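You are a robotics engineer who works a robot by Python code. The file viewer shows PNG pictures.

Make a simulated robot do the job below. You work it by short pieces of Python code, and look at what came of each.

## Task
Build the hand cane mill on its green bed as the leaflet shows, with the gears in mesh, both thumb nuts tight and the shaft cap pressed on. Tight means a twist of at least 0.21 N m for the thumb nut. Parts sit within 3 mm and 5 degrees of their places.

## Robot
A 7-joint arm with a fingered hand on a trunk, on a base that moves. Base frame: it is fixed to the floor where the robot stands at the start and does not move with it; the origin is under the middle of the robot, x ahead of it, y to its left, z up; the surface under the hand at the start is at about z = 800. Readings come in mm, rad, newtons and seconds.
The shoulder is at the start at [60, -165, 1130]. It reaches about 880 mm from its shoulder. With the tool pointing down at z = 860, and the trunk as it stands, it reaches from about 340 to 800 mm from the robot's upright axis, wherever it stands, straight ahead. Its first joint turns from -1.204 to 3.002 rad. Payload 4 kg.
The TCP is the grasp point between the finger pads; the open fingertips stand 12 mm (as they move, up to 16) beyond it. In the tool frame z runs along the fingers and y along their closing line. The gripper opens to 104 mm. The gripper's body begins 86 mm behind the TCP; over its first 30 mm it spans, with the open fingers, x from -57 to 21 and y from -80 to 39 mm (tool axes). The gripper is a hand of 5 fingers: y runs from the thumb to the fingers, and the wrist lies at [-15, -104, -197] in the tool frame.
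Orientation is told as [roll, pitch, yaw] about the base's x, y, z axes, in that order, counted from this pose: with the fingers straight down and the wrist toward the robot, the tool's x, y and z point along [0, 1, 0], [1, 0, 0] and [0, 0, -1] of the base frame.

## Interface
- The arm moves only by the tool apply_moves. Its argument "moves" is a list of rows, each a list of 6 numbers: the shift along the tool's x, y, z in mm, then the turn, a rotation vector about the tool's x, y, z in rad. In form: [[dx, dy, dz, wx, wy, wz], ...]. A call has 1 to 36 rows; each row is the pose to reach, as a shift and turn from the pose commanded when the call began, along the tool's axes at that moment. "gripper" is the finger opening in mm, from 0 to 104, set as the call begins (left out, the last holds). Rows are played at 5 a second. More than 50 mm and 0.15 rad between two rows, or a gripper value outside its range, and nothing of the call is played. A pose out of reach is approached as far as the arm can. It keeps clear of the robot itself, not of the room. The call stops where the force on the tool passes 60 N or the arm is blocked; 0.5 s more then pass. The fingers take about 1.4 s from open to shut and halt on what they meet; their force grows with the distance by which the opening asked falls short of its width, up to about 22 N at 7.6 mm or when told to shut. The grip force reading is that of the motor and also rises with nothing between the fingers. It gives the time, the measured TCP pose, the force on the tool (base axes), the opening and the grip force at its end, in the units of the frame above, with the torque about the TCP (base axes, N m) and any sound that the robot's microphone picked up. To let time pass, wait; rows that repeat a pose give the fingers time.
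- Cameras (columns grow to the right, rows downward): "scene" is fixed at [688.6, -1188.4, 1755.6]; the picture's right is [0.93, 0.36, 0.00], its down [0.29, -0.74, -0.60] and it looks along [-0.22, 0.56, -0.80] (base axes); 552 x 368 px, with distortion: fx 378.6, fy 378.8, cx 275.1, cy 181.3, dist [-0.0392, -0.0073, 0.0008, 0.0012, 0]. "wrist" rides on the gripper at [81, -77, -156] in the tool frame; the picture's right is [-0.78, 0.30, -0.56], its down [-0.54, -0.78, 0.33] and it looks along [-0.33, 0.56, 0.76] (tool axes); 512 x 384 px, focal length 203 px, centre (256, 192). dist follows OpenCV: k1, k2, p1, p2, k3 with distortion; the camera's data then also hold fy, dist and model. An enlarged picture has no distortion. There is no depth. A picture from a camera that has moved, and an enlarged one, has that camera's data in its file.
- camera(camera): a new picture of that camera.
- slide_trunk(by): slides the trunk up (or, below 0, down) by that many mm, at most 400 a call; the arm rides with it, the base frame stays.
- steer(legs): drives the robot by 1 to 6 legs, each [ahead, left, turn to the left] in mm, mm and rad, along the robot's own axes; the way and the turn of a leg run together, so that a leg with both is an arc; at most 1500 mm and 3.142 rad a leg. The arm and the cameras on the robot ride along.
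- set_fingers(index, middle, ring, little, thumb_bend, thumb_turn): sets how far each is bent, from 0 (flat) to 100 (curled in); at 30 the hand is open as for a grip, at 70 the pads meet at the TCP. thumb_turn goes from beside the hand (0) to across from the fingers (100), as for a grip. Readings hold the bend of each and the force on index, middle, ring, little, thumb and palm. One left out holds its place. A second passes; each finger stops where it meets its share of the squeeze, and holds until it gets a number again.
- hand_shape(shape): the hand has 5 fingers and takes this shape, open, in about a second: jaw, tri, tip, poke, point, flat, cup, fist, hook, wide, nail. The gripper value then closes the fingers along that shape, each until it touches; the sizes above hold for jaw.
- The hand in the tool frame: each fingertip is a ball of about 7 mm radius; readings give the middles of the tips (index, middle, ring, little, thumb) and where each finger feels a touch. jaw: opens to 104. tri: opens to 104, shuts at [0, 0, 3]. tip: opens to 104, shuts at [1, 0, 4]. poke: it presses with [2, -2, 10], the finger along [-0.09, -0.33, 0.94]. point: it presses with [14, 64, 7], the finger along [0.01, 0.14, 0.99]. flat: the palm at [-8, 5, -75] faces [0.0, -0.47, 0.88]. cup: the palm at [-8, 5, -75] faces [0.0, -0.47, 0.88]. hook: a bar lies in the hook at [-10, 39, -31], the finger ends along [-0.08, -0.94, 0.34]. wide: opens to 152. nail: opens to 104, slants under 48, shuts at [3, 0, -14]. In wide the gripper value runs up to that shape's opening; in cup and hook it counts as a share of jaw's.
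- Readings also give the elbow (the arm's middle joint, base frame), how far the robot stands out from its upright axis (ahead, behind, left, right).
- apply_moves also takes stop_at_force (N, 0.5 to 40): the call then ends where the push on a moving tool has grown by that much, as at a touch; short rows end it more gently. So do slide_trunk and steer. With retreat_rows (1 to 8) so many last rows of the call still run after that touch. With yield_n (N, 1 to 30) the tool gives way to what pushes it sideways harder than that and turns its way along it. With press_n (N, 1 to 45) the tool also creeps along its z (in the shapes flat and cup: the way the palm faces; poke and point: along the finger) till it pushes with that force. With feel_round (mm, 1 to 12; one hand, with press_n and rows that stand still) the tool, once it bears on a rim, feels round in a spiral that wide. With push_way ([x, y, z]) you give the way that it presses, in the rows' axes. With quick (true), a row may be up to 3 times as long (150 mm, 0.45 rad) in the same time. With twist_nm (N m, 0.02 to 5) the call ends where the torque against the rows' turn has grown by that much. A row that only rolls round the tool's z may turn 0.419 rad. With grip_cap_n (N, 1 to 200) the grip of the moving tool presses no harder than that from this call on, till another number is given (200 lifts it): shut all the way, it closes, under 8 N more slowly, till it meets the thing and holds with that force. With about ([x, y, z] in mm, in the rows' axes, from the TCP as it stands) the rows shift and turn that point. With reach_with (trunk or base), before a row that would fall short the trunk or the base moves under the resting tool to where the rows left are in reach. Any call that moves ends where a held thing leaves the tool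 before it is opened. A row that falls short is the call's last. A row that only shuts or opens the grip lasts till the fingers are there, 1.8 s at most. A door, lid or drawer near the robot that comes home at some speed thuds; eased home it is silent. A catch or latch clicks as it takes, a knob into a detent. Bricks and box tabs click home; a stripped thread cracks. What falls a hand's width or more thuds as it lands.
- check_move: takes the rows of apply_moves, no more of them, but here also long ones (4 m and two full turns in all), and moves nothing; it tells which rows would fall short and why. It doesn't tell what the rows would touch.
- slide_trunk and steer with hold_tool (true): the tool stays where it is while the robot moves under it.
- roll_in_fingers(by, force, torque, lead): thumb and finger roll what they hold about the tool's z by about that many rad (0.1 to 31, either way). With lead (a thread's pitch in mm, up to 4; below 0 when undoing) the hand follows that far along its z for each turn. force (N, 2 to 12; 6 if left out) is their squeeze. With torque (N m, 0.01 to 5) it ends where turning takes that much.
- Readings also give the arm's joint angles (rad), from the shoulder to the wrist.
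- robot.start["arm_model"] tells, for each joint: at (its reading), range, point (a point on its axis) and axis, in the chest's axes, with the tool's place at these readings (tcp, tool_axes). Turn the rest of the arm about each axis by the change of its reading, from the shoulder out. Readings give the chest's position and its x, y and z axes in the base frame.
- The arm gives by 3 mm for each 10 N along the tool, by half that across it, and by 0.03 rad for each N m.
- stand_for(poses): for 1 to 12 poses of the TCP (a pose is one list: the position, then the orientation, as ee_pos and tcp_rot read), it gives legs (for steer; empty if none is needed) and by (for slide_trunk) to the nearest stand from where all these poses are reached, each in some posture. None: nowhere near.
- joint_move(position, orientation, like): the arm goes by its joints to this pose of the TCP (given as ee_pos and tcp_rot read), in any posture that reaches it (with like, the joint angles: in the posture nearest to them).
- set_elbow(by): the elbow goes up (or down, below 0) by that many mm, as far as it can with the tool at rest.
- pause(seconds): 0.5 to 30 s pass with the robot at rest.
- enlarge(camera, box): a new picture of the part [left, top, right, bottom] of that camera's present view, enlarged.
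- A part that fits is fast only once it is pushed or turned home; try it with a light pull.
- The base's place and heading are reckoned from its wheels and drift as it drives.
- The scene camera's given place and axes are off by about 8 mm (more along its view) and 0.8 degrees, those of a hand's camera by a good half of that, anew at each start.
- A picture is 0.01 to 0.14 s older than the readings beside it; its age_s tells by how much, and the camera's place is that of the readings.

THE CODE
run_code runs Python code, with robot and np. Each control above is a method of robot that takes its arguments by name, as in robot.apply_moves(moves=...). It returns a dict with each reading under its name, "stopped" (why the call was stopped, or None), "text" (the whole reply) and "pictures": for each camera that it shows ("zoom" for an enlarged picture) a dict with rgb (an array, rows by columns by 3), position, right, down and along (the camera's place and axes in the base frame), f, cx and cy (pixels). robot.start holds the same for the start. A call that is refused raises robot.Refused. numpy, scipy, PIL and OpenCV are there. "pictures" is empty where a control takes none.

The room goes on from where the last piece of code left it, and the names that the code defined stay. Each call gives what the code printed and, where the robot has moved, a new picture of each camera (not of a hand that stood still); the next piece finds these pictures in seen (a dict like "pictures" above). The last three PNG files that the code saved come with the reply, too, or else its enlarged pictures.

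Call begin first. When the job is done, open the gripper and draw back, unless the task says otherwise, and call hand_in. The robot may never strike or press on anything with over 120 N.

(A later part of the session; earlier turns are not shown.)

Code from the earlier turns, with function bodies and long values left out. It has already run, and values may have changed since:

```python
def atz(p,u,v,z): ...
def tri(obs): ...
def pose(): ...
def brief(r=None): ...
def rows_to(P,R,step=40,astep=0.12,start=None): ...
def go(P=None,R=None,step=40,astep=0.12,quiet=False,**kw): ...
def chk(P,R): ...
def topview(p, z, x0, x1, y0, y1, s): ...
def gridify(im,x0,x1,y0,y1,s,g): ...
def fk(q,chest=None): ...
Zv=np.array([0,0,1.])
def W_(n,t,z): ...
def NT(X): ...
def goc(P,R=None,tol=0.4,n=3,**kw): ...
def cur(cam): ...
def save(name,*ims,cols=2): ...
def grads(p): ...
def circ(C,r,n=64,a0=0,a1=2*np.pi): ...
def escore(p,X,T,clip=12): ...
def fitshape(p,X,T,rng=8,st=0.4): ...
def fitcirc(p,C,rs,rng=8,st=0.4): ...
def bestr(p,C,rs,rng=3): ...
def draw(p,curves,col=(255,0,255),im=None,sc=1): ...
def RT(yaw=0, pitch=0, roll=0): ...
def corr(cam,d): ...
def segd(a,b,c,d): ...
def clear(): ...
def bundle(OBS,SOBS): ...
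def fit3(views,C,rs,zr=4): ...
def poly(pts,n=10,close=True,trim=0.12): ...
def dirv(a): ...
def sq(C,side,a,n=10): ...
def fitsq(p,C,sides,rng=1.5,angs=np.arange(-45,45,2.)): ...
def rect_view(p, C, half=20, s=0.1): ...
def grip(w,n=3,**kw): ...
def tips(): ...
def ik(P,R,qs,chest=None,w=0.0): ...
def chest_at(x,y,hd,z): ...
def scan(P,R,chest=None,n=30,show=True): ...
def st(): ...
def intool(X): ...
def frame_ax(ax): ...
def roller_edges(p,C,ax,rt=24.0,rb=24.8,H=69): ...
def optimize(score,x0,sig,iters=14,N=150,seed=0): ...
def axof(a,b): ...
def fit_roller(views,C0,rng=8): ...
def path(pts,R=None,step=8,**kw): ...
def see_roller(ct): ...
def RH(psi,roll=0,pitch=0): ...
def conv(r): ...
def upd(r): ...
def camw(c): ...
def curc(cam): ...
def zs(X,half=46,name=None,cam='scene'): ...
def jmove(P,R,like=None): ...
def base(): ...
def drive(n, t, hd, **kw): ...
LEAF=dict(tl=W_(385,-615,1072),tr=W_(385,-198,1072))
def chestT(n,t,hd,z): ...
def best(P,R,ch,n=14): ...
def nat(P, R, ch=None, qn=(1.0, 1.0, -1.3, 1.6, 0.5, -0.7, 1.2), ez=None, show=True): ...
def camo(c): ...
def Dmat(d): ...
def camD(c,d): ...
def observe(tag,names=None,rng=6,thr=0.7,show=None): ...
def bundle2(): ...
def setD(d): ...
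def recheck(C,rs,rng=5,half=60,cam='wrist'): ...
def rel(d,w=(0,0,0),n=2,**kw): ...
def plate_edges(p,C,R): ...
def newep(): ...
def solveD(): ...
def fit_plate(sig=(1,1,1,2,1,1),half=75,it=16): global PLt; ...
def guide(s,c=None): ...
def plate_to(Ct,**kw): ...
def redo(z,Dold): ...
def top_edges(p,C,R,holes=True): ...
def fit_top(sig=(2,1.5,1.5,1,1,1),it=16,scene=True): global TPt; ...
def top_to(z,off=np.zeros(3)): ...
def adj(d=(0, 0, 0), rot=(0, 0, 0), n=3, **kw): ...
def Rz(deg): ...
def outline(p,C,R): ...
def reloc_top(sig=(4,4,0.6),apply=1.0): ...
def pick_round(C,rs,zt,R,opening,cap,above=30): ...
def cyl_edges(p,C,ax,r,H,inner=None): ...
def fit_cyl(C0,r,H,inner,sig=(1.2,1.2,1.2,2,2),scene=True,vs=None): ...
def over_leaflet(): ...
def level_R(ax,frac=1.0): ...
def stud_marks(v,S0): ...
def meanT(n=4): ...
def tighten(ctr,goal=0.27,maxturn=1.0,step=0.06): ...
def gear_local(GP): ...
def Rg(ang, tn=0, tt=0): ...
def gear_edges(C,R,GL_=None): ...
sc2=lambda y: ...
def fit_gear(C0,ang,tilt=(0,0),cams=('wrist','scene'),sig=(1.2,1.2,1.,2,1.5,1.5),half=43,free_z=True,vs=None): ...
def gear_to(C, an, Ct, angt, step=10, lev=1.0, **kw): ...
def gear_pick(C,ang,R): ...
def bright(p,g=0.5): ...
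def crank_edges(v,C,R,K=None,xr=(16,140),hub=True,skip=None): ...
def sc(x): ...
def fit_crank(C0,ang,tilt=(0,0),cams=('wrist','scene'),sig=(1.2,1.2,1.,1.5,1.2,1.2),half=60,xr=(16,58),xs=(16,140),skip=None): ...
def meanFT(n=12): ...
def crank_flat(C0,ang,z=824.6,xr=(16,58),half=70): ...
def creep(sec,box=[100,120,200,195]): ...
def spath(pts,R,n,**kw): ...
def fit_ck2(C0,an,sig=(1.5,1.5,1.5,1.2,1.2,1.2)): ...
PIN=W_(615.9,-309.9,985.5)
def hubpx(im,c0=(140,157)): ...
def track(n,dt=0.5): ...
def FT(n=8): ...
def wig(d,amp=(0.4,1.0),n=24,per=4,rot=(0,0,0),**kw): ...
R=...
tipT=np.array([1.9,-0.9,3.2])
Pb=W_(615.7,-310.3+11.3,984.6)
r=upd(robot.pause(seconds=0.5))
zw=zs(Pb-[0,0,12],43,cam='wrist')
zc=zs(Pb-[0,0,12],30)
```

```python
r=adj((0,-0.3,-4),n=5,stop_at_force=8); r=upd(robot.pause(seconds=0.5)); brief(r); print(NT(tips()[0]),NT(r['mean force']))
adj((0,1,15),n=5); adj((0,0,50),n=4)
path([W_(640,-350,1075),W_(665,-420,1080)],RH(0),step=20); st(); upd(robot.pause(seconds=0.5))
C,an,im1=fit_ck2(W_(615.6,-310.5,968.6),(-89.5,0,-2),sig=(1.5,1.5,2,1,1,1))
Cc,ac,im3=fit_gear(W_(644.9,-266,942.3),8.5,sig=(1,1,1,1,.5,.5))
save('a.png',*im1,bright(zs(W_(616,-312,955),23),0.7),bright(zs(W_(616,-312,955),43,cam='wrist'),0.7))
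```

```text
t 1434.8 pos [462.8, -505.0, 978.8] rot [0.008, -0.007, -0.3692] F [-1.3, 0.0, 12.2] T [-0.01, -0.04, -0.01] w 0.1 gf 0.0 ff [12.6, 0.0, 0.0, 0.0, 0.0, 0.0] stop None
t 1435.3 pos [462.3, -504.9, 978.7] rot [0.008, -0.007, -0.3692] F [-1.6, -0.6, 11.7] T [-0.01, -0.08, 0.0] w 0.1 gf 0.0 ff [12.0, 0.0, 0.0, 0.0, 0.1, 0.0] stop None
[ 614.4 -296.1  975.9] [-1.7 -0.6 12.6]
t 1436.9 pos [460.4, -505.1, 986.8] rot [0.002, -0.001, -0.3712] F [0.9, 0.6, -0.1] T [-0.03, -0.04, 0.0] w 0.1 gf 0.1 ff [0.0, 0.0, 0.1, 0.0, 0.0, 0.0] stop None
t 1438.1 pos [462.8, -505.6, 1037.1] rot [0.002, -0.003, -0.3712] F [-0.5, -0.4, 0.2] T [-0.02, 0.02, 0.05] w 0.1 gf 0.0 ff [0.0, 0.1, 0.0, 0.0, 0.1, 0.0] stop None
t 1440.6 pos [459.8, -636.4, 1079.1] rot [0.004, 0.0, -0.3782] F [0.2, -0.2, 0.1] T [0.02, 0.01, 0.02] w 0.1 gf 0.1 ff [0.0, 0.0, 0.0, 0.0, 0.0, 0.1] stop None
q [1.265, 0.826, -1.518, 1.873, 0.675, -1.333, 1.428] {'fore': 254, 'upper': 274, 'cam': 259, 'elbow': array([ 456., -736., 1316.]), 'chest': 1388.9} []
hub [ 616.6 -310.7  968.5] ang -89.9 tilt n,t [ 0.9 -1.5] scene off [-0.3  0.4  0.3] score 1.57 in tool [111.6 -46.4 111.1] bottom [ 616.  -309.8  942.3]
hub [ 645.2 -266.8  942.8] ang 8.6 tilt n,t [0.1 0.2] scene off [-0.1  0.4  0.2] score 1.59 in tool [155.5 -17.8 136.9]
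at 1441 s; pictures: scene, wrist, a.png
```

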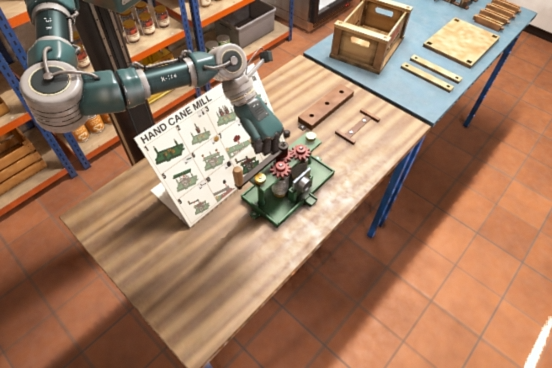

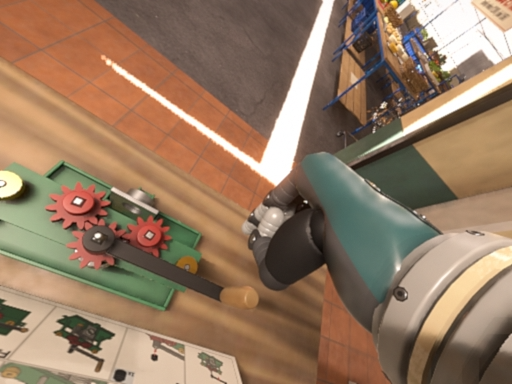

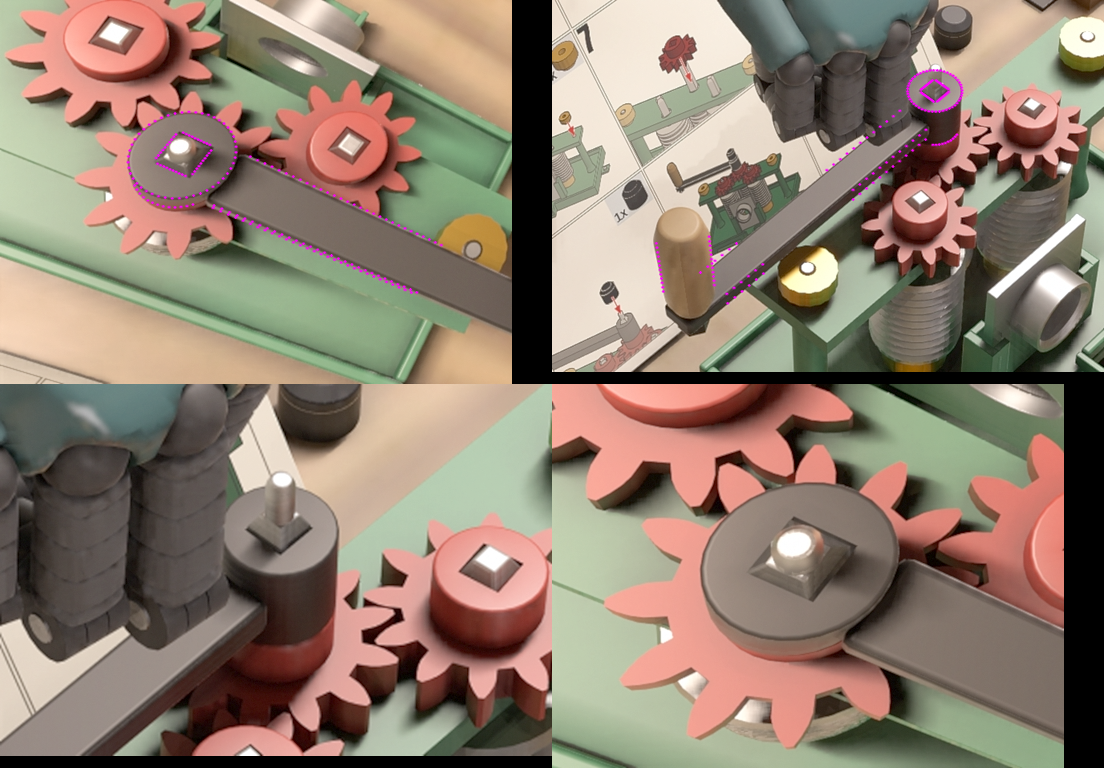

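```python
zc=zs(W_(484,-153,812),23); zl=zs(W_(470,-200,880),46)
save('a.png',bright(zc,0.6),draw(zl,[np.linspace(LEAF['tr'],W_(519,-198,801),30)]))
print({k:NT(v) for k,v in LEAF.items()})
for nm,ch in (('a',chestT(60,-10,15,1390)),('b',chestT(70,80,0,1390)),('c',chestT(70,0,0,1390)),('d',chestT(70,-100,15,1390)),('e',chestT(70,120,-10,1390))):
    print(nm)
    print('pick  -',end=''); nat(W_(484,-153,815),RH(180),ch,qn=(1.2,0.8,-1.8,1.2,1.9,-1.6,-2.6))
    print('pick  +',end=''); nat(W_(484,-153,815),RH(180),ch,qn=(1.2,0.8,-1.8,1.2,-1.1,1.6,0.4))
    print('pick-90',end=''); nat(W_(484,-153,815),RH(-90,0,0),ch,qn=(1.2,0.8,-1.8,1.2,0.5,-1.4,2.6))
    print('place  ',end=''); nat(W_(616,-310,990),RH(-20),ch)
    print('pl 180 ',end=''); nat(W_(616,-310,990),RH(150),ch,qn=(1.2,0.8,-1.8,1.2,1.9,-1.6,-2.6))
```

```text
{'tl': array([ 385., -615., 1072.]), 'tr': array([ 385., -198., 1072.])}
a
pick  -   err 0.0 m 0.43 clr 144 [ 1.09  0.69 -2.05  1.17  1.99 -1.21 -2.58] [ 441. -284. 1257.]
pick  +   err 0.0 m 0.45 clr 147 [ 1.12  0.68 -2.12  1.17 -1.1   1.18  0.55] [ 446. -280. 1262.]
pick-90   err 0.0 m 0.00 clr 73 [ 0.87  0.7  -1.8   1.55  0.83 -1.58  3.  ] [ 410. -293. 1211.]
place     err 0.0 m 0.67 clr 169 [ 0.87  1.43 -1.44  1.84  0.54 -0.88  1.54] [ 296. -459. 1351.]
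pl 180    err 0.0 m 0.30 clr 236 [ 1.2   0.95 -1.64  0.8   2.04 -1.7  -2.58] [ 419. -355. 1314.]
b
pick  -   err 0.0 m 0.23 clr 125 [ 1.14  0.51 -2.15  1.01  2.   -1.29 -2.77] [ 401. -233. 1255.]
pick  +   err 0.0 m 0.33 clr 130 [ 1.17  0.49 -2.23  1.01 -1.07  1.26  0.35] [ 408. -228. 1261.]
pick-90   err 0.0 m 0.02 clr 99 [ 1.17  0.52 -2.27  1.5   0.97 -1.33  2.98] [ 403. -238. 1263.]
place     err 0.0 m 0.86 clr 164 [ 1.18  1.23 -1.7   1.63  0.7  -0.73  1.25] [ 251. -394. 1340.]
pl 180    err 2.3 m 0.02 clr 218 [ 1.24  0.47 -1.59  0.13  1.81 -1.84 -2.98] [ 424. -218. 1289.]
c
pick  -   err 0.0 m 0.37 clr 130 [ 1.15  0.38 -2.16  1.02  2.03 -1.27 -2.64] [ 418. -272. 1249.]
pick  +   err 0.0 m 0.36 clr 134 [ 1.17  0.37 -2.21  1.02 -1.06  1.25  0.49] [ 422. -268. 1254.]
pick-90   err 0.0 m 0.00 clr 83 [ 1.09  0.39 -2.13  1.45  0.97 -1.48  3.  ] [ 409. -274. 1233.]
place     err 0.0 m 0.76 clr 165 [ 1.21  1.12 -1.74  1.76  0.59 -0.91  1.45] [ 282. -459. 1331.]
pl 180    err 0.0 m 0.23 clr 225 [ 1.28  0.55 -1.73  0.54  2.01 -1.77 -2.67] [ 415. -322. 1301.]
d
pick  -   err 0.0 m 0.53 clr 151 [ 1.09  0.53 -2.03  1.16  2.   -1.19 -2.42] [ 465. -322. 1243.]
pick  +   err 0.0 m 0.47 clr 155 [ 1.12  0.52 -2.09  1.16 -1.09  1.17  0.71] [ 469. -318. 1249.]
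pick-90   err 0.0 m 0.00 clr 58 [ 0.76  0.49 -1.62  1.46  0.76 -1.75  3.  ] [ 412. -323. 1167.]
place     err 0.0 m 0.56 clr 170 [ 0.96  1.28 -1.53  1.95  0.47 -1.11  1.68] [ 345. -524. 1326.]
pl 180    err 0.0 m 0.40 clr 239 [ 1.2   0.93 -1.61  1.04  2.04 -1.6  -2.33] [ 433. -440. 1312.]
e
pick  -   err 0.0 m 0.09 clr 111 [ 1.13  0.33 -2.18  0.8   2.   -1.38 -2.91] [ 372. -191. 1243.]
pick  +   err 0.0 m 0.29 clr 117 [ 1.16  0.31 -2.27  0.8  -1.05  1.34  0.21] [ 378. -186. 1249.]
pick-90   err 0.0 m 0.14 clr 97 [ 1.21  0.4  -2.32  1.41  0.97 -1.28  2.86] [ 369. -217. 1266.]
place     err 0.0 m 0.78 clr 162 [ 1.29  1.02 -1.78  1.46  0.83 -0.67  1.08] [ 235. -356. 1333.]
pl 180    err 8.7 m 0.00 clr 214 [ 1.27  0.34 -1.45  0.15  1.59 -1.74 -3.  ] [ 392. -196. 1296.]
at 1441 s; pictures: a.png
```

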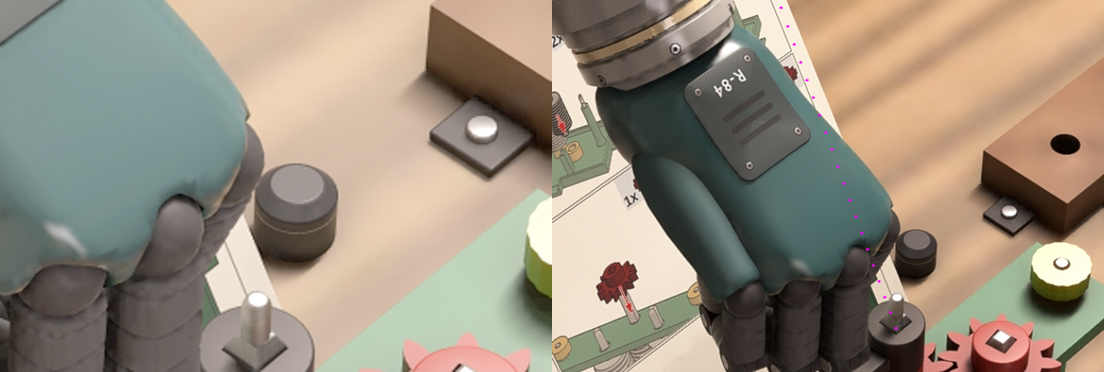

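```python
go(W_(650,-480,1165),RH(0),step=30); st()
r=upd(robot.hand_shape(shape='tri')); grip(40,4)
drive(70,-130,15); newep(); st()
goc(W_(640,-390,1120),RH(5),tol=1.5,step=25); st(); upd(robot.pause(seconds=0.5))
ims=reloc_top(); upd(robot.pause(seconds=0.5)); ims2=reloc_top(sig=(1.5,1.5,0.3),apply=0.5); save('a.png',*ims,*ims2)
```

```text
t 1442.9 pos [428.4, -686.0, 1164.2] rot [-0.003, 0.004, -0.3782] F [0.2, 0.1, -0.3] T [-0.03, -0.01, 0.0] w 0.1 gf 0.1 ff [0.0, 0.0, 0.0, 0.0, 0.0, 0.0] stop None
q [1.403, 1.019, -1.44, 2.026, 0.867, -1.41, 1.3] {'fore': 305, 'upper': 314, 'cam': 313, 'elbow': array([ 426., -788., 1356.]), 'chest': 1387.4} []
t 1446.0 pos [428.6, -685.9, 1164.2] rot [-0.003, 0.004, -0.3782] F [-0.2, 0.8, 0.2] T [0.0, 0.0, -0.01] w 39.2 gf 0.1 ff [0.1, 0.1, 0.0, 0.0, 0.0, 0.0] stop None
t 1448.7 pos [536.7, -411.3, 1165.9] rot [-0.001, 0.005, -0.3842] F [0.0, -0.9, 0.8] T [0.0, -0.01, 0.0] w 39.3 gf 0.1 ff [0.1, 0.0, 0.0, 0.0, 0.0, 0.0] stop None
base [  66.1 -124.8    0. ] 14.489913472159483 [610.0, 240.0, 240.0, 518.0]
q [1.403, 1.021, -1.44, 2.026, 0.869, -1.41, 1.299] {'fore': 286, 'upper': 286, 'cam': 326, 'elbow': array([ 425., -493., 1355.]), 'chest': 1386.9} []
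t 1452.7 pos [451.9, -599.8, 1120.3] rot [-0.002, 0.002, -0.2942] F [0.6, -0.3, 0.3] T [0.0, -0.01, 0.02] w 39.3 gf 0.0 ff [0.1, 0.1, 0.0, 0.1, 0.1, 0.0] stop None
q [1.225, 1.546, -1.428, 1.962, 1.03, -0.883, 0.792] {'fore': 276, 'upper': 328, 'cam': 268, 'elbow': array([ 280., -591., 1382.]), 'chest': 1388.6} []
seen offset [ 1.2 -0.3] deg -0.12 score 0.47
seen offset [ 0.  -0.3] deg -0.01 score 0.47
at 1454 s; pictures: scene, wrist, a.png
```

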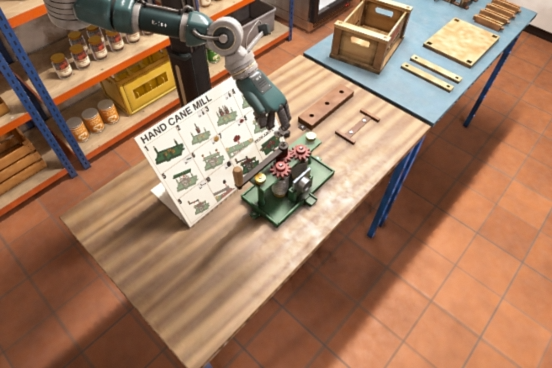

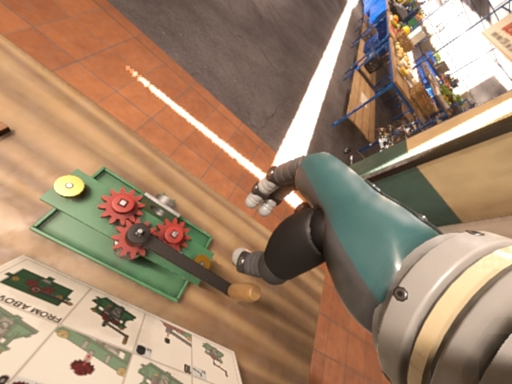

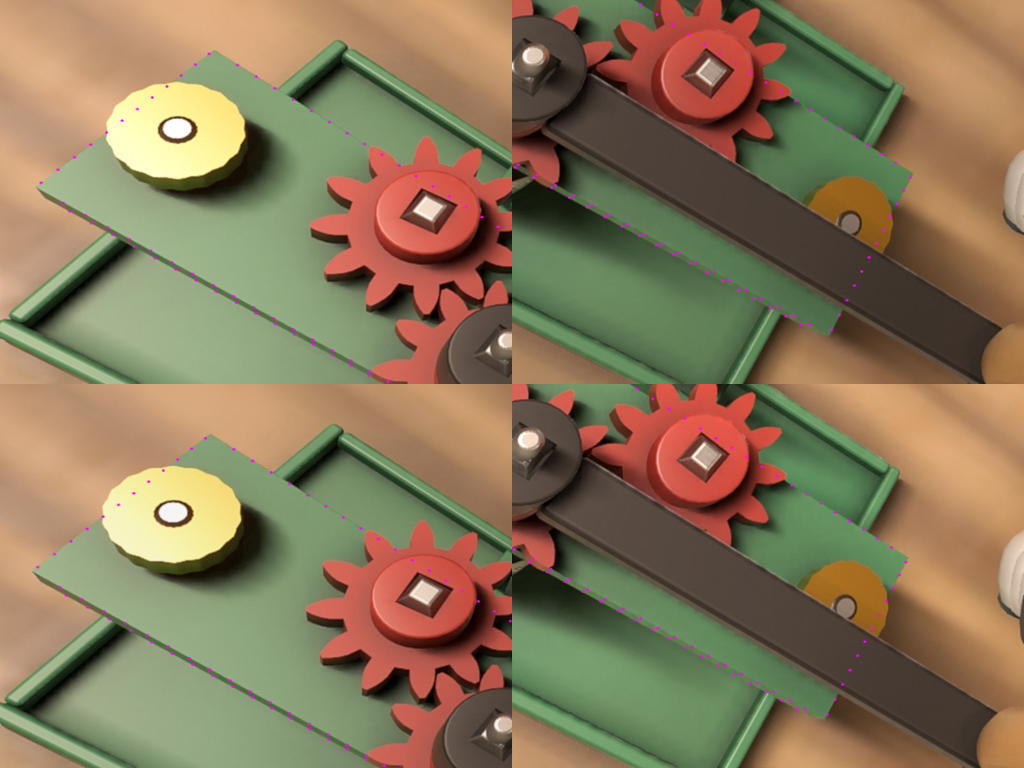

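```python
zc0=zs(W_(484,-153,812),23)
spath([W_(620,-320,1100)],RH(60),16)
spath([W_(590,-220,1070)],RH(125),16)
spath([W_(530,-130,1020)],RH(178),16); upd(robot.pause(seconds=0.5))
zw=zs(W_(484,-153,812),43,cam='wrist'); save('a.png',bright(zc0,0.6),bright(zw,0.6))
```

```text
every row is in reach
t 1457.2 pos [458.6, -526.9, 1102.0] rot [-0.004, 0.001, 0.6679] F [-0.5, -0.3, -0.9] T [0.01, -0.02, 0.0] w 39.3 gf 0.0 ff [0.1, 0.0, 0.1, 0.0, 0.0, 0.1] stop None
q [1.152, 1.429, -1.379, 1.78, 1.817, -0.798, -0.611] {'fore': 269, 'upper': 307, 'cam': 225, 'elbow': array([ 308., -577., 1369.]), 'chest': 1393.2} []
every row is in reach
t 1460.7 pos [466.9, -421.8, 1068.5] rot [0.001, -0.003, 1.8009] F [0.5, -0.8, -0.3] T [0.01, 0.0, -0.03] w 39.3 gf 0.1 ff [0.1, 0.0, 0.0, 0.0, 0.0, 0.1] stop None
q [1.178, 1.014, -1.372, 1.504, 2.03, -1.372, -1.559] {'fore': 247, 'upper': 248, 'cam': 238, 'elbow': array([ 412., -493., 1319.]), 'chest': 1391.0} []
every row is in reach
t 1464.2 pos [443.2, -315.6, 1019.8] rot [0.002, 0.006, 2.7289] F [0.2, 2.2, -0.2] T [0.02, 0.02, -0.03] w 39.3 gf 0.1 ff [0.0, 0.0, 0.1, 0.0, 0.1, 0.0] stop None
q [1.176, 0.644, -1.487, 1.459, 1.841, -1.679, -2.044] {'fore': 229, 'upper': 230, 'cam': 241, 'elbow': array([ 465., -384., 1287.]), 'chest': 1393.6} []
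at 1465 s; pictures: scene, wrist, a.png
```

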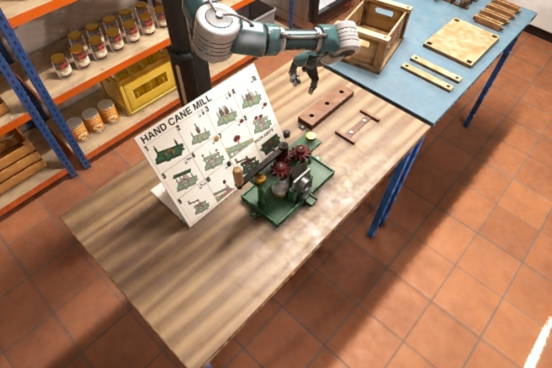

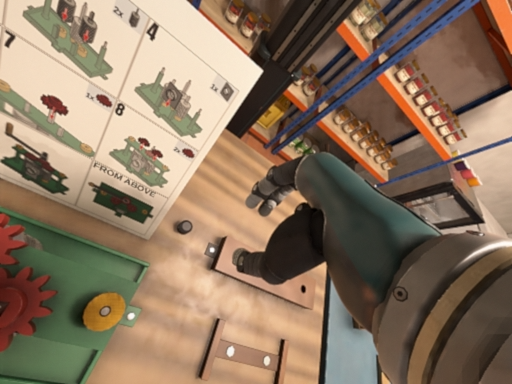

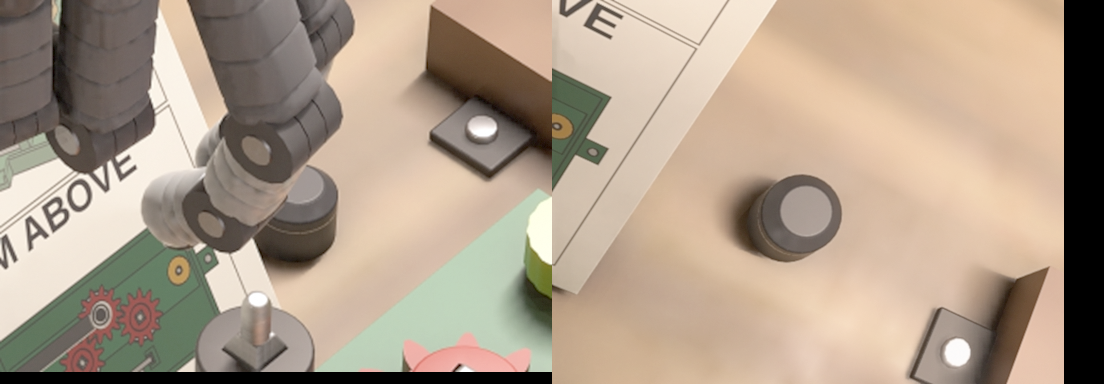

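```python
zc=zs(W_(484,-153,812),23)
CP=dict(r1=7.5,r2=12.,h=4.,H=20.)
def cap_edges(v,C,ax,K=None,bottom=True):
    K=K or CP; e1,e2,ax=frame_ax(ax); d=v['position']-C; dp=d-ax*(d@ax); a0=np.arctan2(dp@e2,dp@e1); X=[];T=[]
    def ring(c,rr,a): X.append(c+rr*(np.outer(np.cos(a),e1)+np.outer(np.sin(a),e2))); T.append(np.outer(-np.sin(a),e1)+np.outer(np.cos(a),e2))
    ring(C,K['r1'],np.linspace(0,2*np.pi,40,endpoint=False)); ring(C-ax*K['h'],K['r2'],np.linspace(0,2*np.pi,50,endpoint=False))
    if bottom: ring(C-ax*K['H'],K['r2'],a0+np.linspace(-1.45,1.45,26))
    for sg in (1,-1):
        o=K['r2']*(np.cos(a0+sg*1.5)*e1+np.sin(a0+sg*1.5)*e2); zz=np.linspace(K['h']+1,K['H']-1,8); X.append(C+o-np.outer(zz,ax)); T.append(np.tile(ax,(8,1)))
    return np.vstack(X),np.vstack(T)
Xc,rs=tri([(zw,806-552,210),(zc,297,185)]); print(NT(Xc),rs)
def sc(x):
    K=dict(r1=x[3],r2=x[4],h=x[5],H=x[6]); return sum(escore(v,*cap_edges(v,x[:3]+(np.r_[x[7:9],0] if i else 0),Zv,K),clip=6).mean() for i,v in enumerate((zw,zc)))-0.006*np.sum(x[7:9]**2)
res=[optimize(sc,np.r_[Xc,7.5,12,4,20,0,0],[1,1,1,.5,.5,1,1.5,.5,.5],iters=22,N=160,seed=k) for k in range(3)]
for x,s in res: print(NT(x[:3]),x[3:],s)
x,s=max(res,key=lambda a:a[1]); CP=dict(r1=x[3],r2=x[4],h=x[5],H=x[6]); capC=x[:3].copy()
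print('leaflet corner',NT(atz(zw,578-552,294,801)))
zl=zs(W_(470,-190,880),110,cam='wrist')
save('a.png',*[draw(v,[cap_edges(v,x[:3]+(np.r_[x[7:9],0] if i else 0),Zv)[0]],im=bright(v,0.6)) for i,v in enumerate((zw,zc))],draw(zl,[np.linspace(LEAF['tr'],W_(519,-198,801),30)]))
```

```text
[ 492.1 -152.3  818.5] [0.2 0.2]
[ 492.3 -152.4  818.9] [ 7.5 11.7  3.1 20.2 -0.1 -0.1] 1.7190531286241955
[ 492.1 -152.3  818.5] [ 7.5 11.7  3.1 20.2 -0.2  0.2] 1.7185224260155019
[ 492.2 -152.4  818.9] [ 7.5 11.7  3.3 21.9 -0.  -0.1] 1.7160341945344193
leaflet corner [ 535.6 -194.4  801. ]
at 1465 s; pictures: a.png
```

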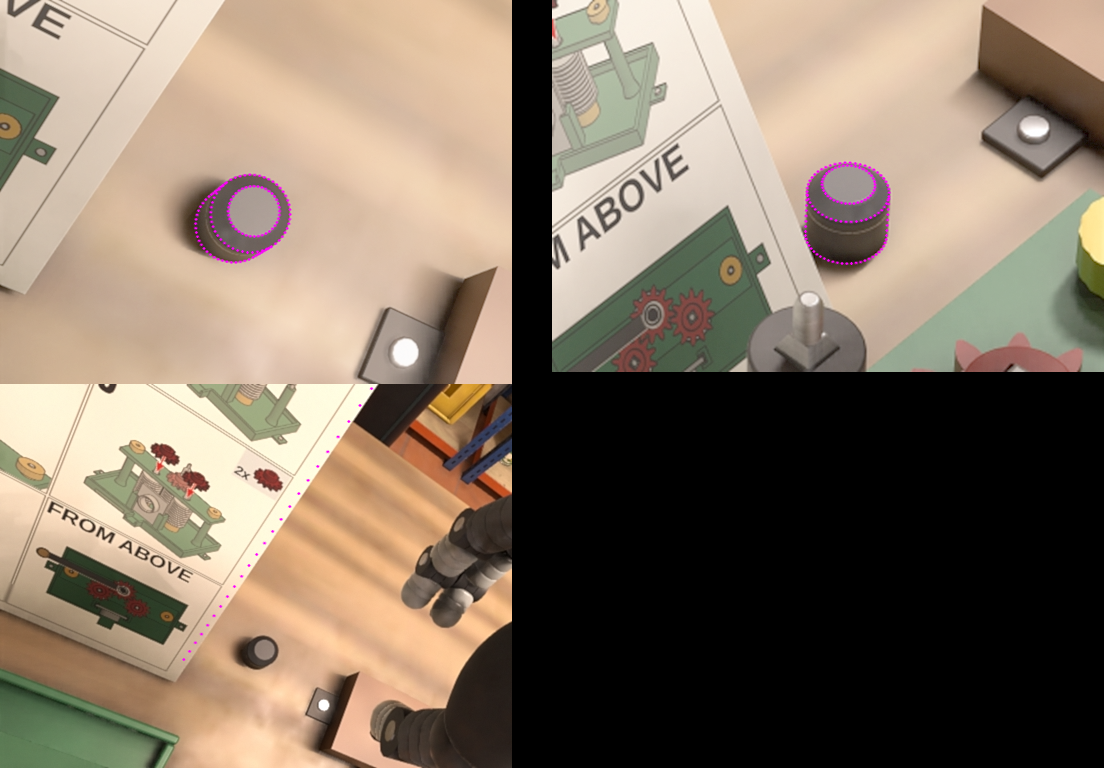

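```python
def fit_cap(C0,tilt=(0,0),cams=('wrist','scene'),sig=(1.2,1.2,1.,1.5,1.5),fix_tilt=False,bottom=True):
    vs=[zs(C0-[0,0,8],43 if c=='wrist' else 23,cam=c) for c in cams]
    E=lambda v,i,x: cap_edges(v,x[:3]+(x[5:8] if i else 0),axof(*(tilt if fix_tilt else x[3:5])),bottom=bottom)
    def sc(x): return sum(escore(v,*E(v,i,x),clip=6).mean() for i,v in enumerate(vs))-0.006*np.sum(x[5:8]**2)
    x,s=max((optimize(sc,np.r_[C0,tilt,0,0,0],list(sig)+[0.7]*3,iters=18,N=140,seed=k) for k in range(3)),key=lambda a:a[1])
    tl=np.array(tilt,float) if fix_tilt else x[3:5]; ax=axof(*tl); ax/=np.linalg.norm(ax)
    print('top',NT(x[:3]),'tilt n,t',tl,'scene off',NT(x[5:8]),'score %.2f'%s,'in tool',intool(x[:3]),'bottom',NT(x[:3]-ax*CP['H']))
    return x[:3],tl,[draw(v,[E(v,i,x)[0]],im=bright(v,0.6)) for i,v in enumerate(vs)]
CP['H']=20.
R=RH(178); grip(36,3)
r=spath([W_(505,-140,960),W_(494,-145,900)],R,14,stop_at_force=5)
if not r['stopped']:
    goc(np.r_[(capC-R@[-0.3,0.3,0])[:2],850],R,tol=0.9,stop_at_force=3); st(); upd(robot.pause(seconds=0.5))
    C,tl,ims=fit_cap(capC,fix_tilt=True); save('a.png',*ims,zs(W_(480,-170,880),46))
```

```text
t 1465.6 pos [443.4, -315.9, 1020.0] rot [0.004, 0.006, 2.7289] F [0.3, 0.2, -0.1] T [0.01, -0.01, 0.03] w 35.8 gf 0.1 ff [0.0, 0.0, 0.0, 0.0, 0.0, 0.1] stop None
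every row is in reach
t 1471.3 pos [406.0, -318.6, 900.8] rot [-0.004, -0.004, 2.7289] F [0.2, 0.1, 0.7] T [-0.01, 0.01, 0.03] w 36.6 gf 0.0 ff [0.0, 0.0, 0.0, 0.0, 0.1, 0.1] stop None
q [1.0, 0.611, -1.578, 1.353, 1.738, -1.485, -2.169] {'fore': 162, 'upper': 176, 'cam': 185, 'elbow': array([ 442., -381., 1238.]), 'chest': 1393.8} []
t 1474.8 pos [401.6, -323.7, 850.6] rot [0.001, 0.002, 2.7299] F [-0.1, -0.4, 0.0] T [-0.04, 0.0, 0.02] w 36.6 gf 0.1 ff [0.0, 0.1, 0.0, 0.0, 0.0, 0.1] stop None
q [0.925, 0.555, -1.583, 1.213, 1.695, -1.436, -2.258] {'fore': 135, 'upper': 149, 'cam': 193, 'elbow': array([ 437., -368., 1211.]), 'chest': 1393.8} []
top [ 493.5 -151.5  819.5] tilt n,t [0. 0.] scene off [-1.2 -1.4 -0.1] score 1.58 in tool [-1.2 -0.6 31.1] bottom [ 493.5 -151.5  799.5]
at 1475 s; pictures: scene, wrist, a.png
```

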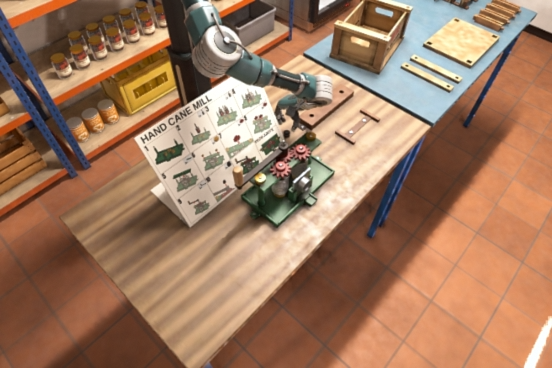

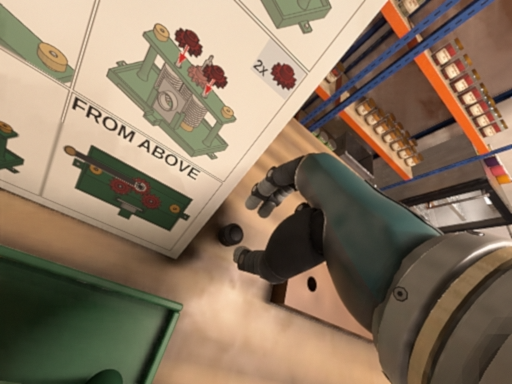

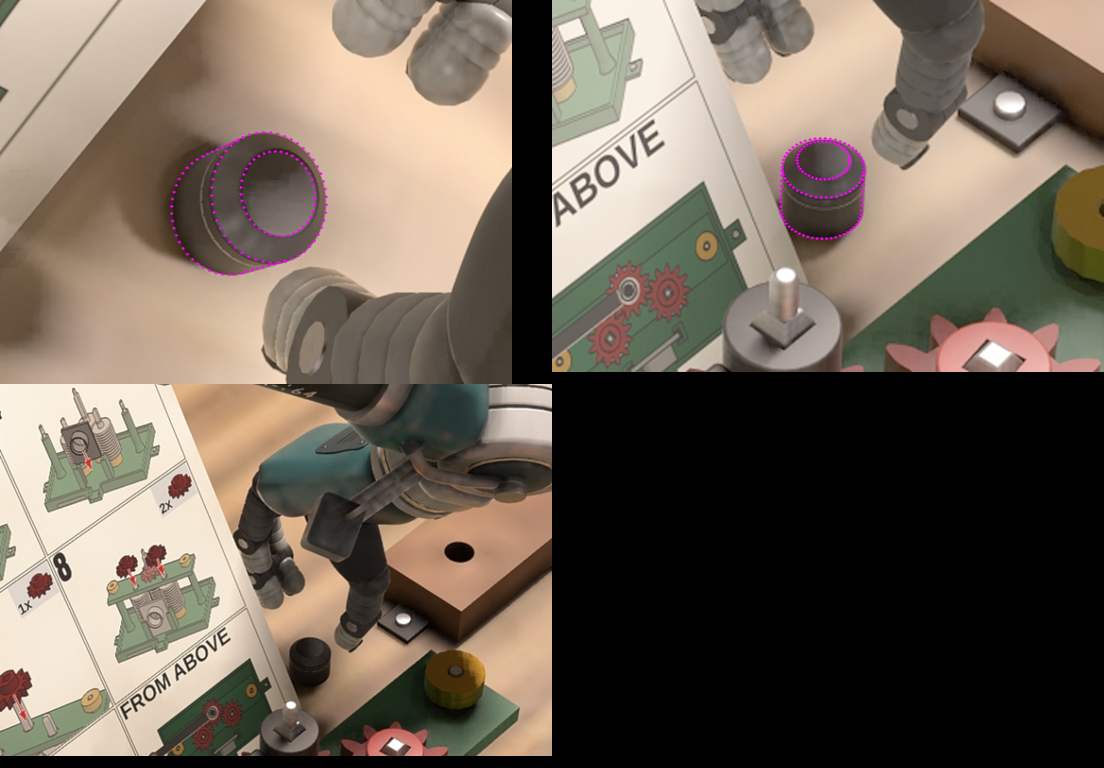

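```python
r=upd(robot.set_elbow(by=40)); st()
goc(np.r_[(C-R@[-0.3,0.3,0])[:2],835],R,tol=0.9,stop_at_force=3)
r=goc(np.r_[(C-R@[-0.3,0.3,0])[:2],814.8],R,tol=0.9,stop_at_force=2.5); st(); upd(robot.pause(seconds=0.5))
C,tl,ims=fit_cap(capC,fix_tilt=True); save('a.png',*ims,zs(W_(540,-170,900),46))
```

```text
q [1.101, 0.529, -1.906, 1.216, 1.927, -1.279, -2.295] {'fore': 164, 'upper': 196, 'cam': 193, 'elbow': array([ 464., -351., 1251.]), 'chest': 1393.2} []
t 1477.4 pos [402.6, -323.1, 834.3] rot [0.001, 0.001, 2.7299] F [0.7, 0.0, 0.0] T [0.0, 0.0, 0.0] w 36.6 gf 0.0 ff [0.0, 0.0, 0.0, 0.0, 0.0, 0.0] stop None
t 1479.3 pos [402.6, -323.2, 814.9] rot [0.001, -0.002, 2.7279] F [0.9, 0.2, 0.3] T [0.0, 0.04, -0.01] w 36.6 gf 0.1 ff [0.0, 0.0, 0.0, 0.0, 0.0, 0.0] stop None
q [1.038, 0.459, -1.913, 1.065, 1.944, -1.262, -2.377] {'fore': 146, 'upper': 174, 'cam': 209, 'elbow': array([ 456., -330., 1231.]), 'chest': 1393.0} []
top [ 493.4 -152.7  821.5] tilt n,t [0. 0.] scene off [-0.3 -1.4 -0.5] score 1.43 in tool [ 1.1  0.3 -6.5] bottom [ 493.4 -152.7  801.5]
at 1480 s; pictures: scene, wrist, a.png
```

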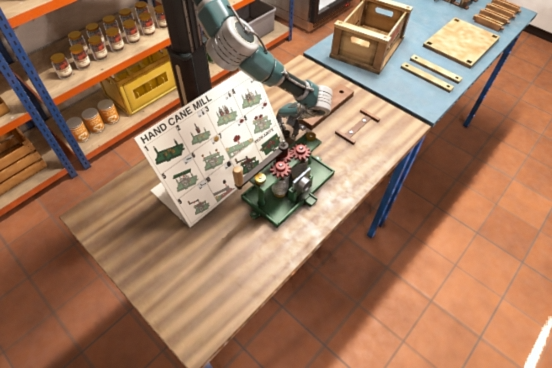

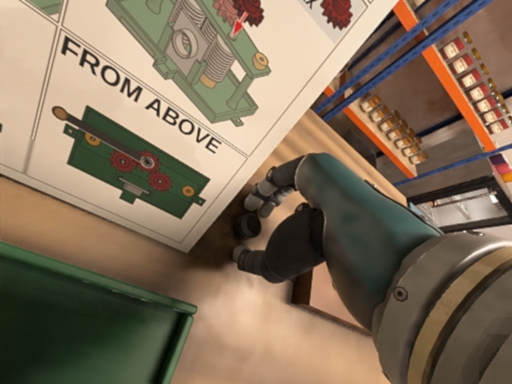

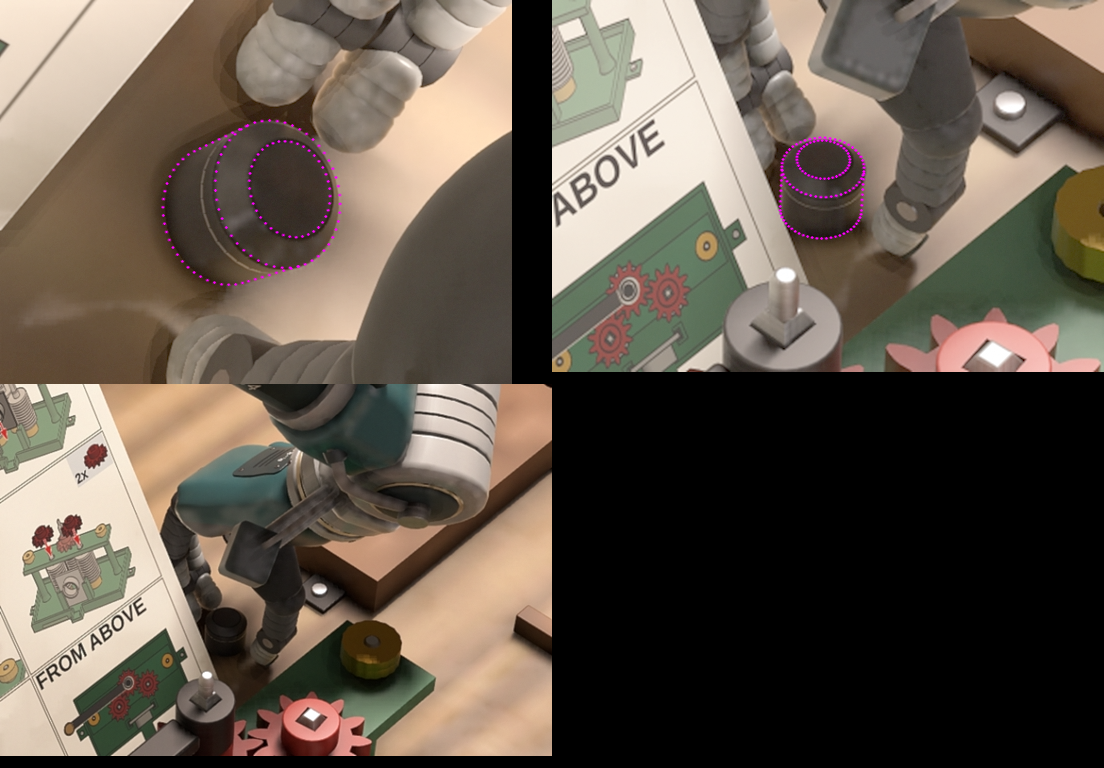

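```python
r=grip(0,6,grip_cap_n=14); print(r['fingertips'],r.get('touch'))
r=adj((0,2,30),n=8,stop_at_force=4); r=upd(robot.pause(seconds=1)); brief(r); print(r['fingertips'],r.get('touch'))
p,Rc=pose(); C,tl,ims=fit_cap(p+Rc@[0,0,-6],sig=(1.5,1.5,1.5,3,3)); save('a.png',*ims)
```

```text
t 1482.0 pos [402.8, -323.2, 815.0] rot [0.001, -0.002, 2.7279] F [0.8, 0.2, 1.0] T [0.0, 0.0, -0.03] w 16.5 gf 9.7 ff [5.0, 3.2, 0.0, 0.1, 8.6, 0.0] stop None
[[8.8, 16.3, 3.9], [-9.0, 13.0, 3.1], [-24.4, -6.9, -63.1], [-36.1, -7.1, -69.3], [-0.4, -16.4, 2.9]] [[7.1, 12.6, 4.7], [-7.1, 9.4, 2.7], None, None, [0.1, -11.0, 2.3]]
t 1484.0 pos [404.1, -322.5, 844.1] rot [0.001, -0.002, 2.7299] F [-0.5, 0.9, -0.4] T [0.02, 0.01, -0.01] w 16.3 gf 9.9 ff [6.0, 3.1, 0.0, 0.0, 8.9, 0.0] stop None
t 1485.0 pos [403.7, -320.2, 843.8] rot [0.001, -0.002, 2.7279] F [0.3, 0.3, -0.7] T [-0.01, -0.01, 0.02] w 16.9 gf 9.3 ff [5.8, 3.3, 0.0, 0.0, 9.0, 0.0] stop None
[[7.7, 16.5, 3.7], [-9.0, 13.0, 3.1], [-25.6, -5.2, -65.3], [-37.2, -5.2, -71.2], [-0.2, -17.1, 2.7]] [[6.4, 10.9, 4.1], [-6.7, 9.0, 2.7], None, None, [0.9, -10.8, 2.7]]
top [ 492.7 -149.   847.2] tilt n,t [-2.  -4.1] scene off [-0.  -0.8 -0.6] score 1.31 in tool [ 0.4  0.7 -3.4] bottom [ 493.4 -147.5  827.3]
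at 1485 s; pictures: scene, wrist, a.png
```

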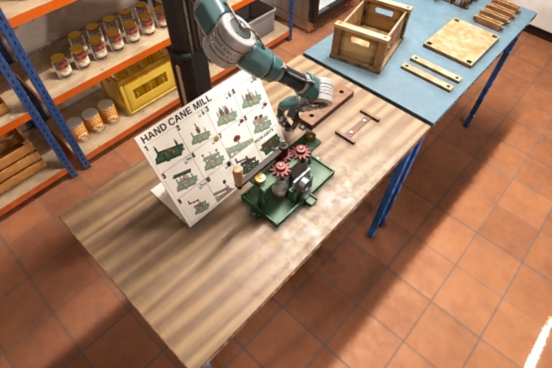

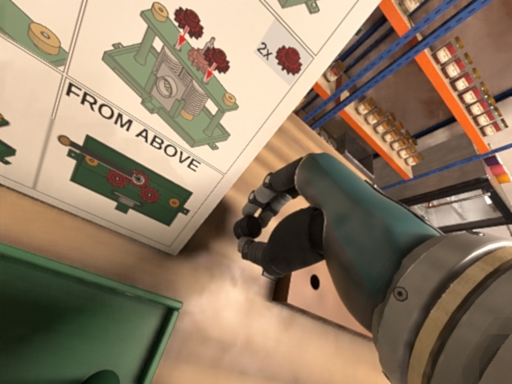

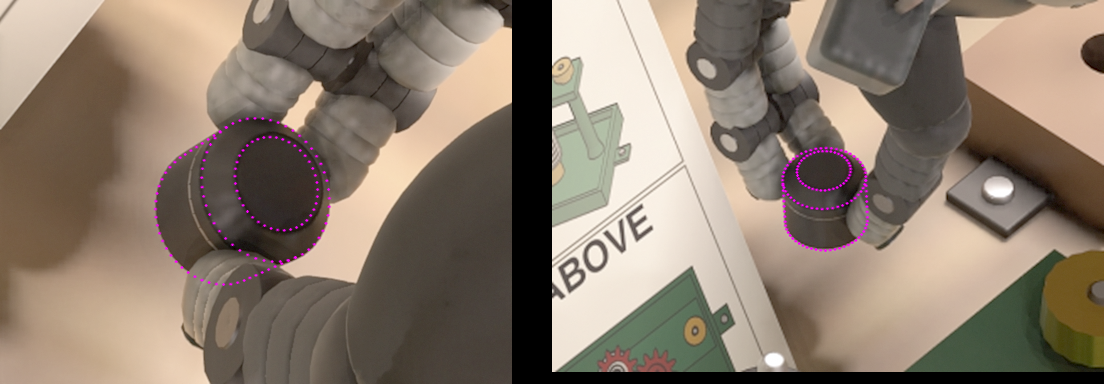

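```python
r=upd(robot.set_fingers(ring=100,little=100)); print(r['finger forces'])
spath([W_(500,-142,930),W_(520,-140,1000),W_(560,-180,1045)],RH(178),20)
spath([W_(616,-310,1035)],RH(175),16); r=upd(robot.pause(seconds=0.7)); print(r['finger forces'])
p,Rc=pose(); C,tl,ims=fit_cap(p+Rc@[0.4,0.7,-4],sig=(1.5,1.5,1.5,3,3))
zp=[zs(PIN-[0,0,5],43,cam='wrist'),zs(PIN-[0,0,5],23)]
save('a.png',*ims,*[draw(v,[circ(PIN,2.6)[0]],im=bright(v,0.7)) for v in zp])
```

```text
[5.8, 3.4, 0.1, 0.1, 9.0, 0.0]
every row is in reach
t 1490.2 pos [452.7, -375.1, 1046.0] rot [0.001, -0.002, 2.7279] F [-0.8, -0.1, -0.5] T [0.0, 0.01, 0.04] w 18.2 gf 9.2 ff [5.9, 3.3, 0.1, 0.0, 8.8, 0.0] stop None
q [1.431, 0.717, -1.805, 1.41, 2.046, -1.611, -2.217] {'fore': 288, 'upper': 291, 'cam': 281, 'elbow': array([ 474., -405., 1354.]), 'chest': 1394.5} []
every row is in reach
t 1493.9 pos [460.0, -515.3, 1034.7] rot [-0.007, 0.006, 2.6749] F [-0.3, -0.8, -0.2] T [0.0, -0.03, -0.02] w 18.1 gf 8.8 ff [5.9, 3.4, 0.0, 0.0, 8.7, 0.0] stop None
q [1.431, 0.84, -1.85, 1.143, 2.018, -1.703, -2.545] {'fore': 287, 'upper': 291, 'cam': 324, 'elbow': array([ 454., -441., 1356.]), 'chest': 1395.9} []
[5.8, 3.4, 0.1, 0.0, 8.7, 0.0]
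top [ 617.2 -310.2 1040.4] tilt n,t [-1.9 -5.3] scene off [ 0.3 -0.5 -0.9] score 1.27 in tool [ 0.6  0.1 -5.4] bottom [ 617.9 -308.4 1020.5]
at 1495 s; pictures: scene, wrist, a.png
```

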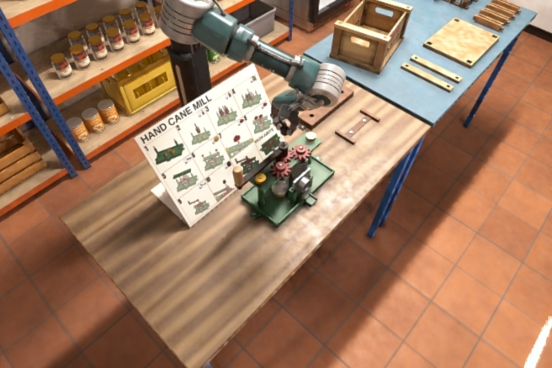

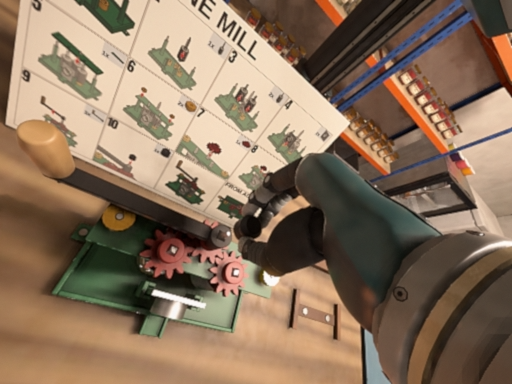

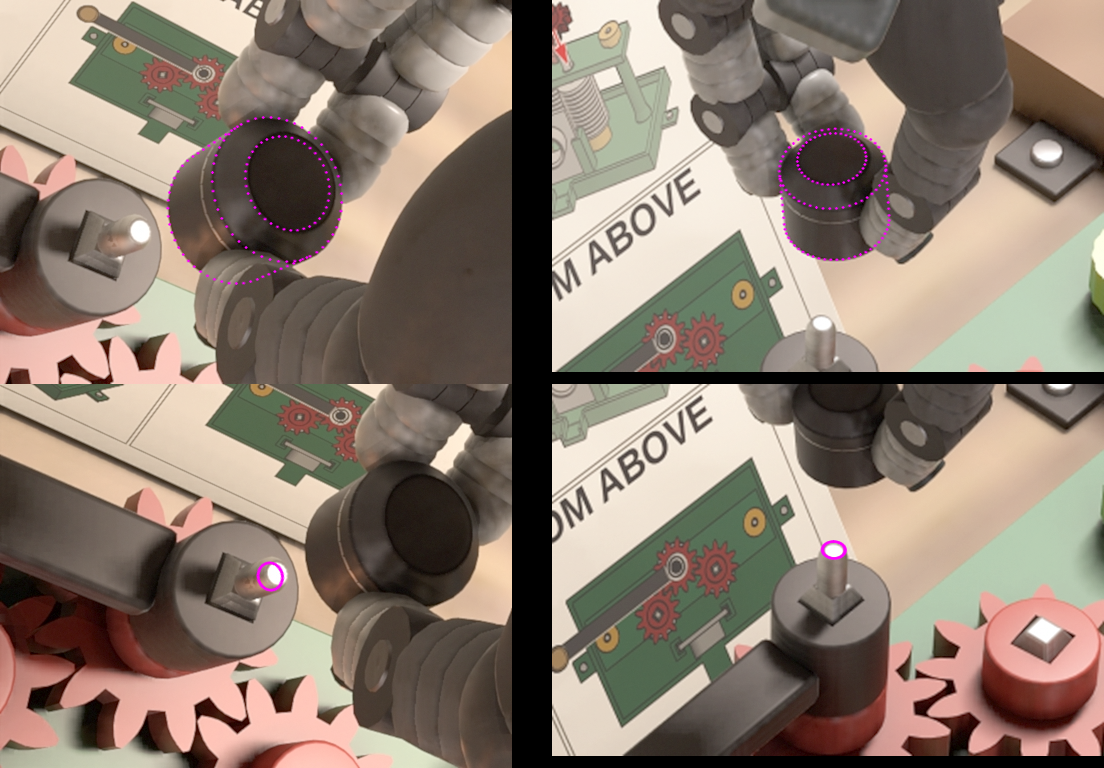

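```python
spath([W_(630,-300,1055)],RH(90),20)
spath([W_(616,-310,1030)],RH(8),22); r=upd(robot.pause(seconds=0.7)); print(r['finger forces'])
p,Rc=pose(); C,tl,ims=fit_cap(p+Rc@[0.6,0.2,-5],tilt=(2,5),sig=(1.5,1.5,1.5,3,3))
zp=[zs(PIN-[0,0,5],43,cam='wrist'),zs(PIN-[0,0,5],23)]
save('a.png',*ims,*[draw(v,[circ(PIN,2.6)[0]],im=bright(v,0.7)) for v in zp])
```

```text
every row is in reach
t 1499.0 pos [474.3, -512.2, 1055.2] rot [0.002, -0.001, 1.1929] F [0.1, -0.2, -0.3] T [0.0, -0.02, 0.0] w 18.1 gf 9.3 ff [5.9, 3.4, 0.1, 0.0, 8.7, 0.0] stop None
q [1.408, 1.213, -1.77, 1.484, 2.218, -0.97, -1.358] {'fore': 266, 'upper': 293, 'cam': 215, 'elbow': array([ 374., -537., 1365.]), 'chest': 1392.5} []
every row is in reach
t 1503.7 pos [457.4, -513.8, 1029.1] rot [0.001, 0.002, -0.2381] F [0.3, 0.9, 1.0] T [0.01, -0.05, 0.0] w 18.1 gf 8.9 ff [5.9, 3.3, 0.0, 0.0, 8.6, 0.0] stop None
q [1.375, 1.344, -1.892, 2.002, 0.611, -0.796, 1.251] {'fore': 201, 'upper': 301, 'cam': 182, 'elbow': array([ 338., -564., 1370.]), 'chest': 1395.0} []
[5.9, 3.1, 0.0, 0.0, 8.5, 0.0]
top [ 617.1 -306.6 1033.8] tilt n,t [2.8 3.3] scene off [-0.3  0.3  0.7] score 1.12 in tool [ 1.7  2.6 -4.6] bottom [ 616.1 -307.7 1013.9]
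at 1504 s; pictures: scene, wrist, a.png
```

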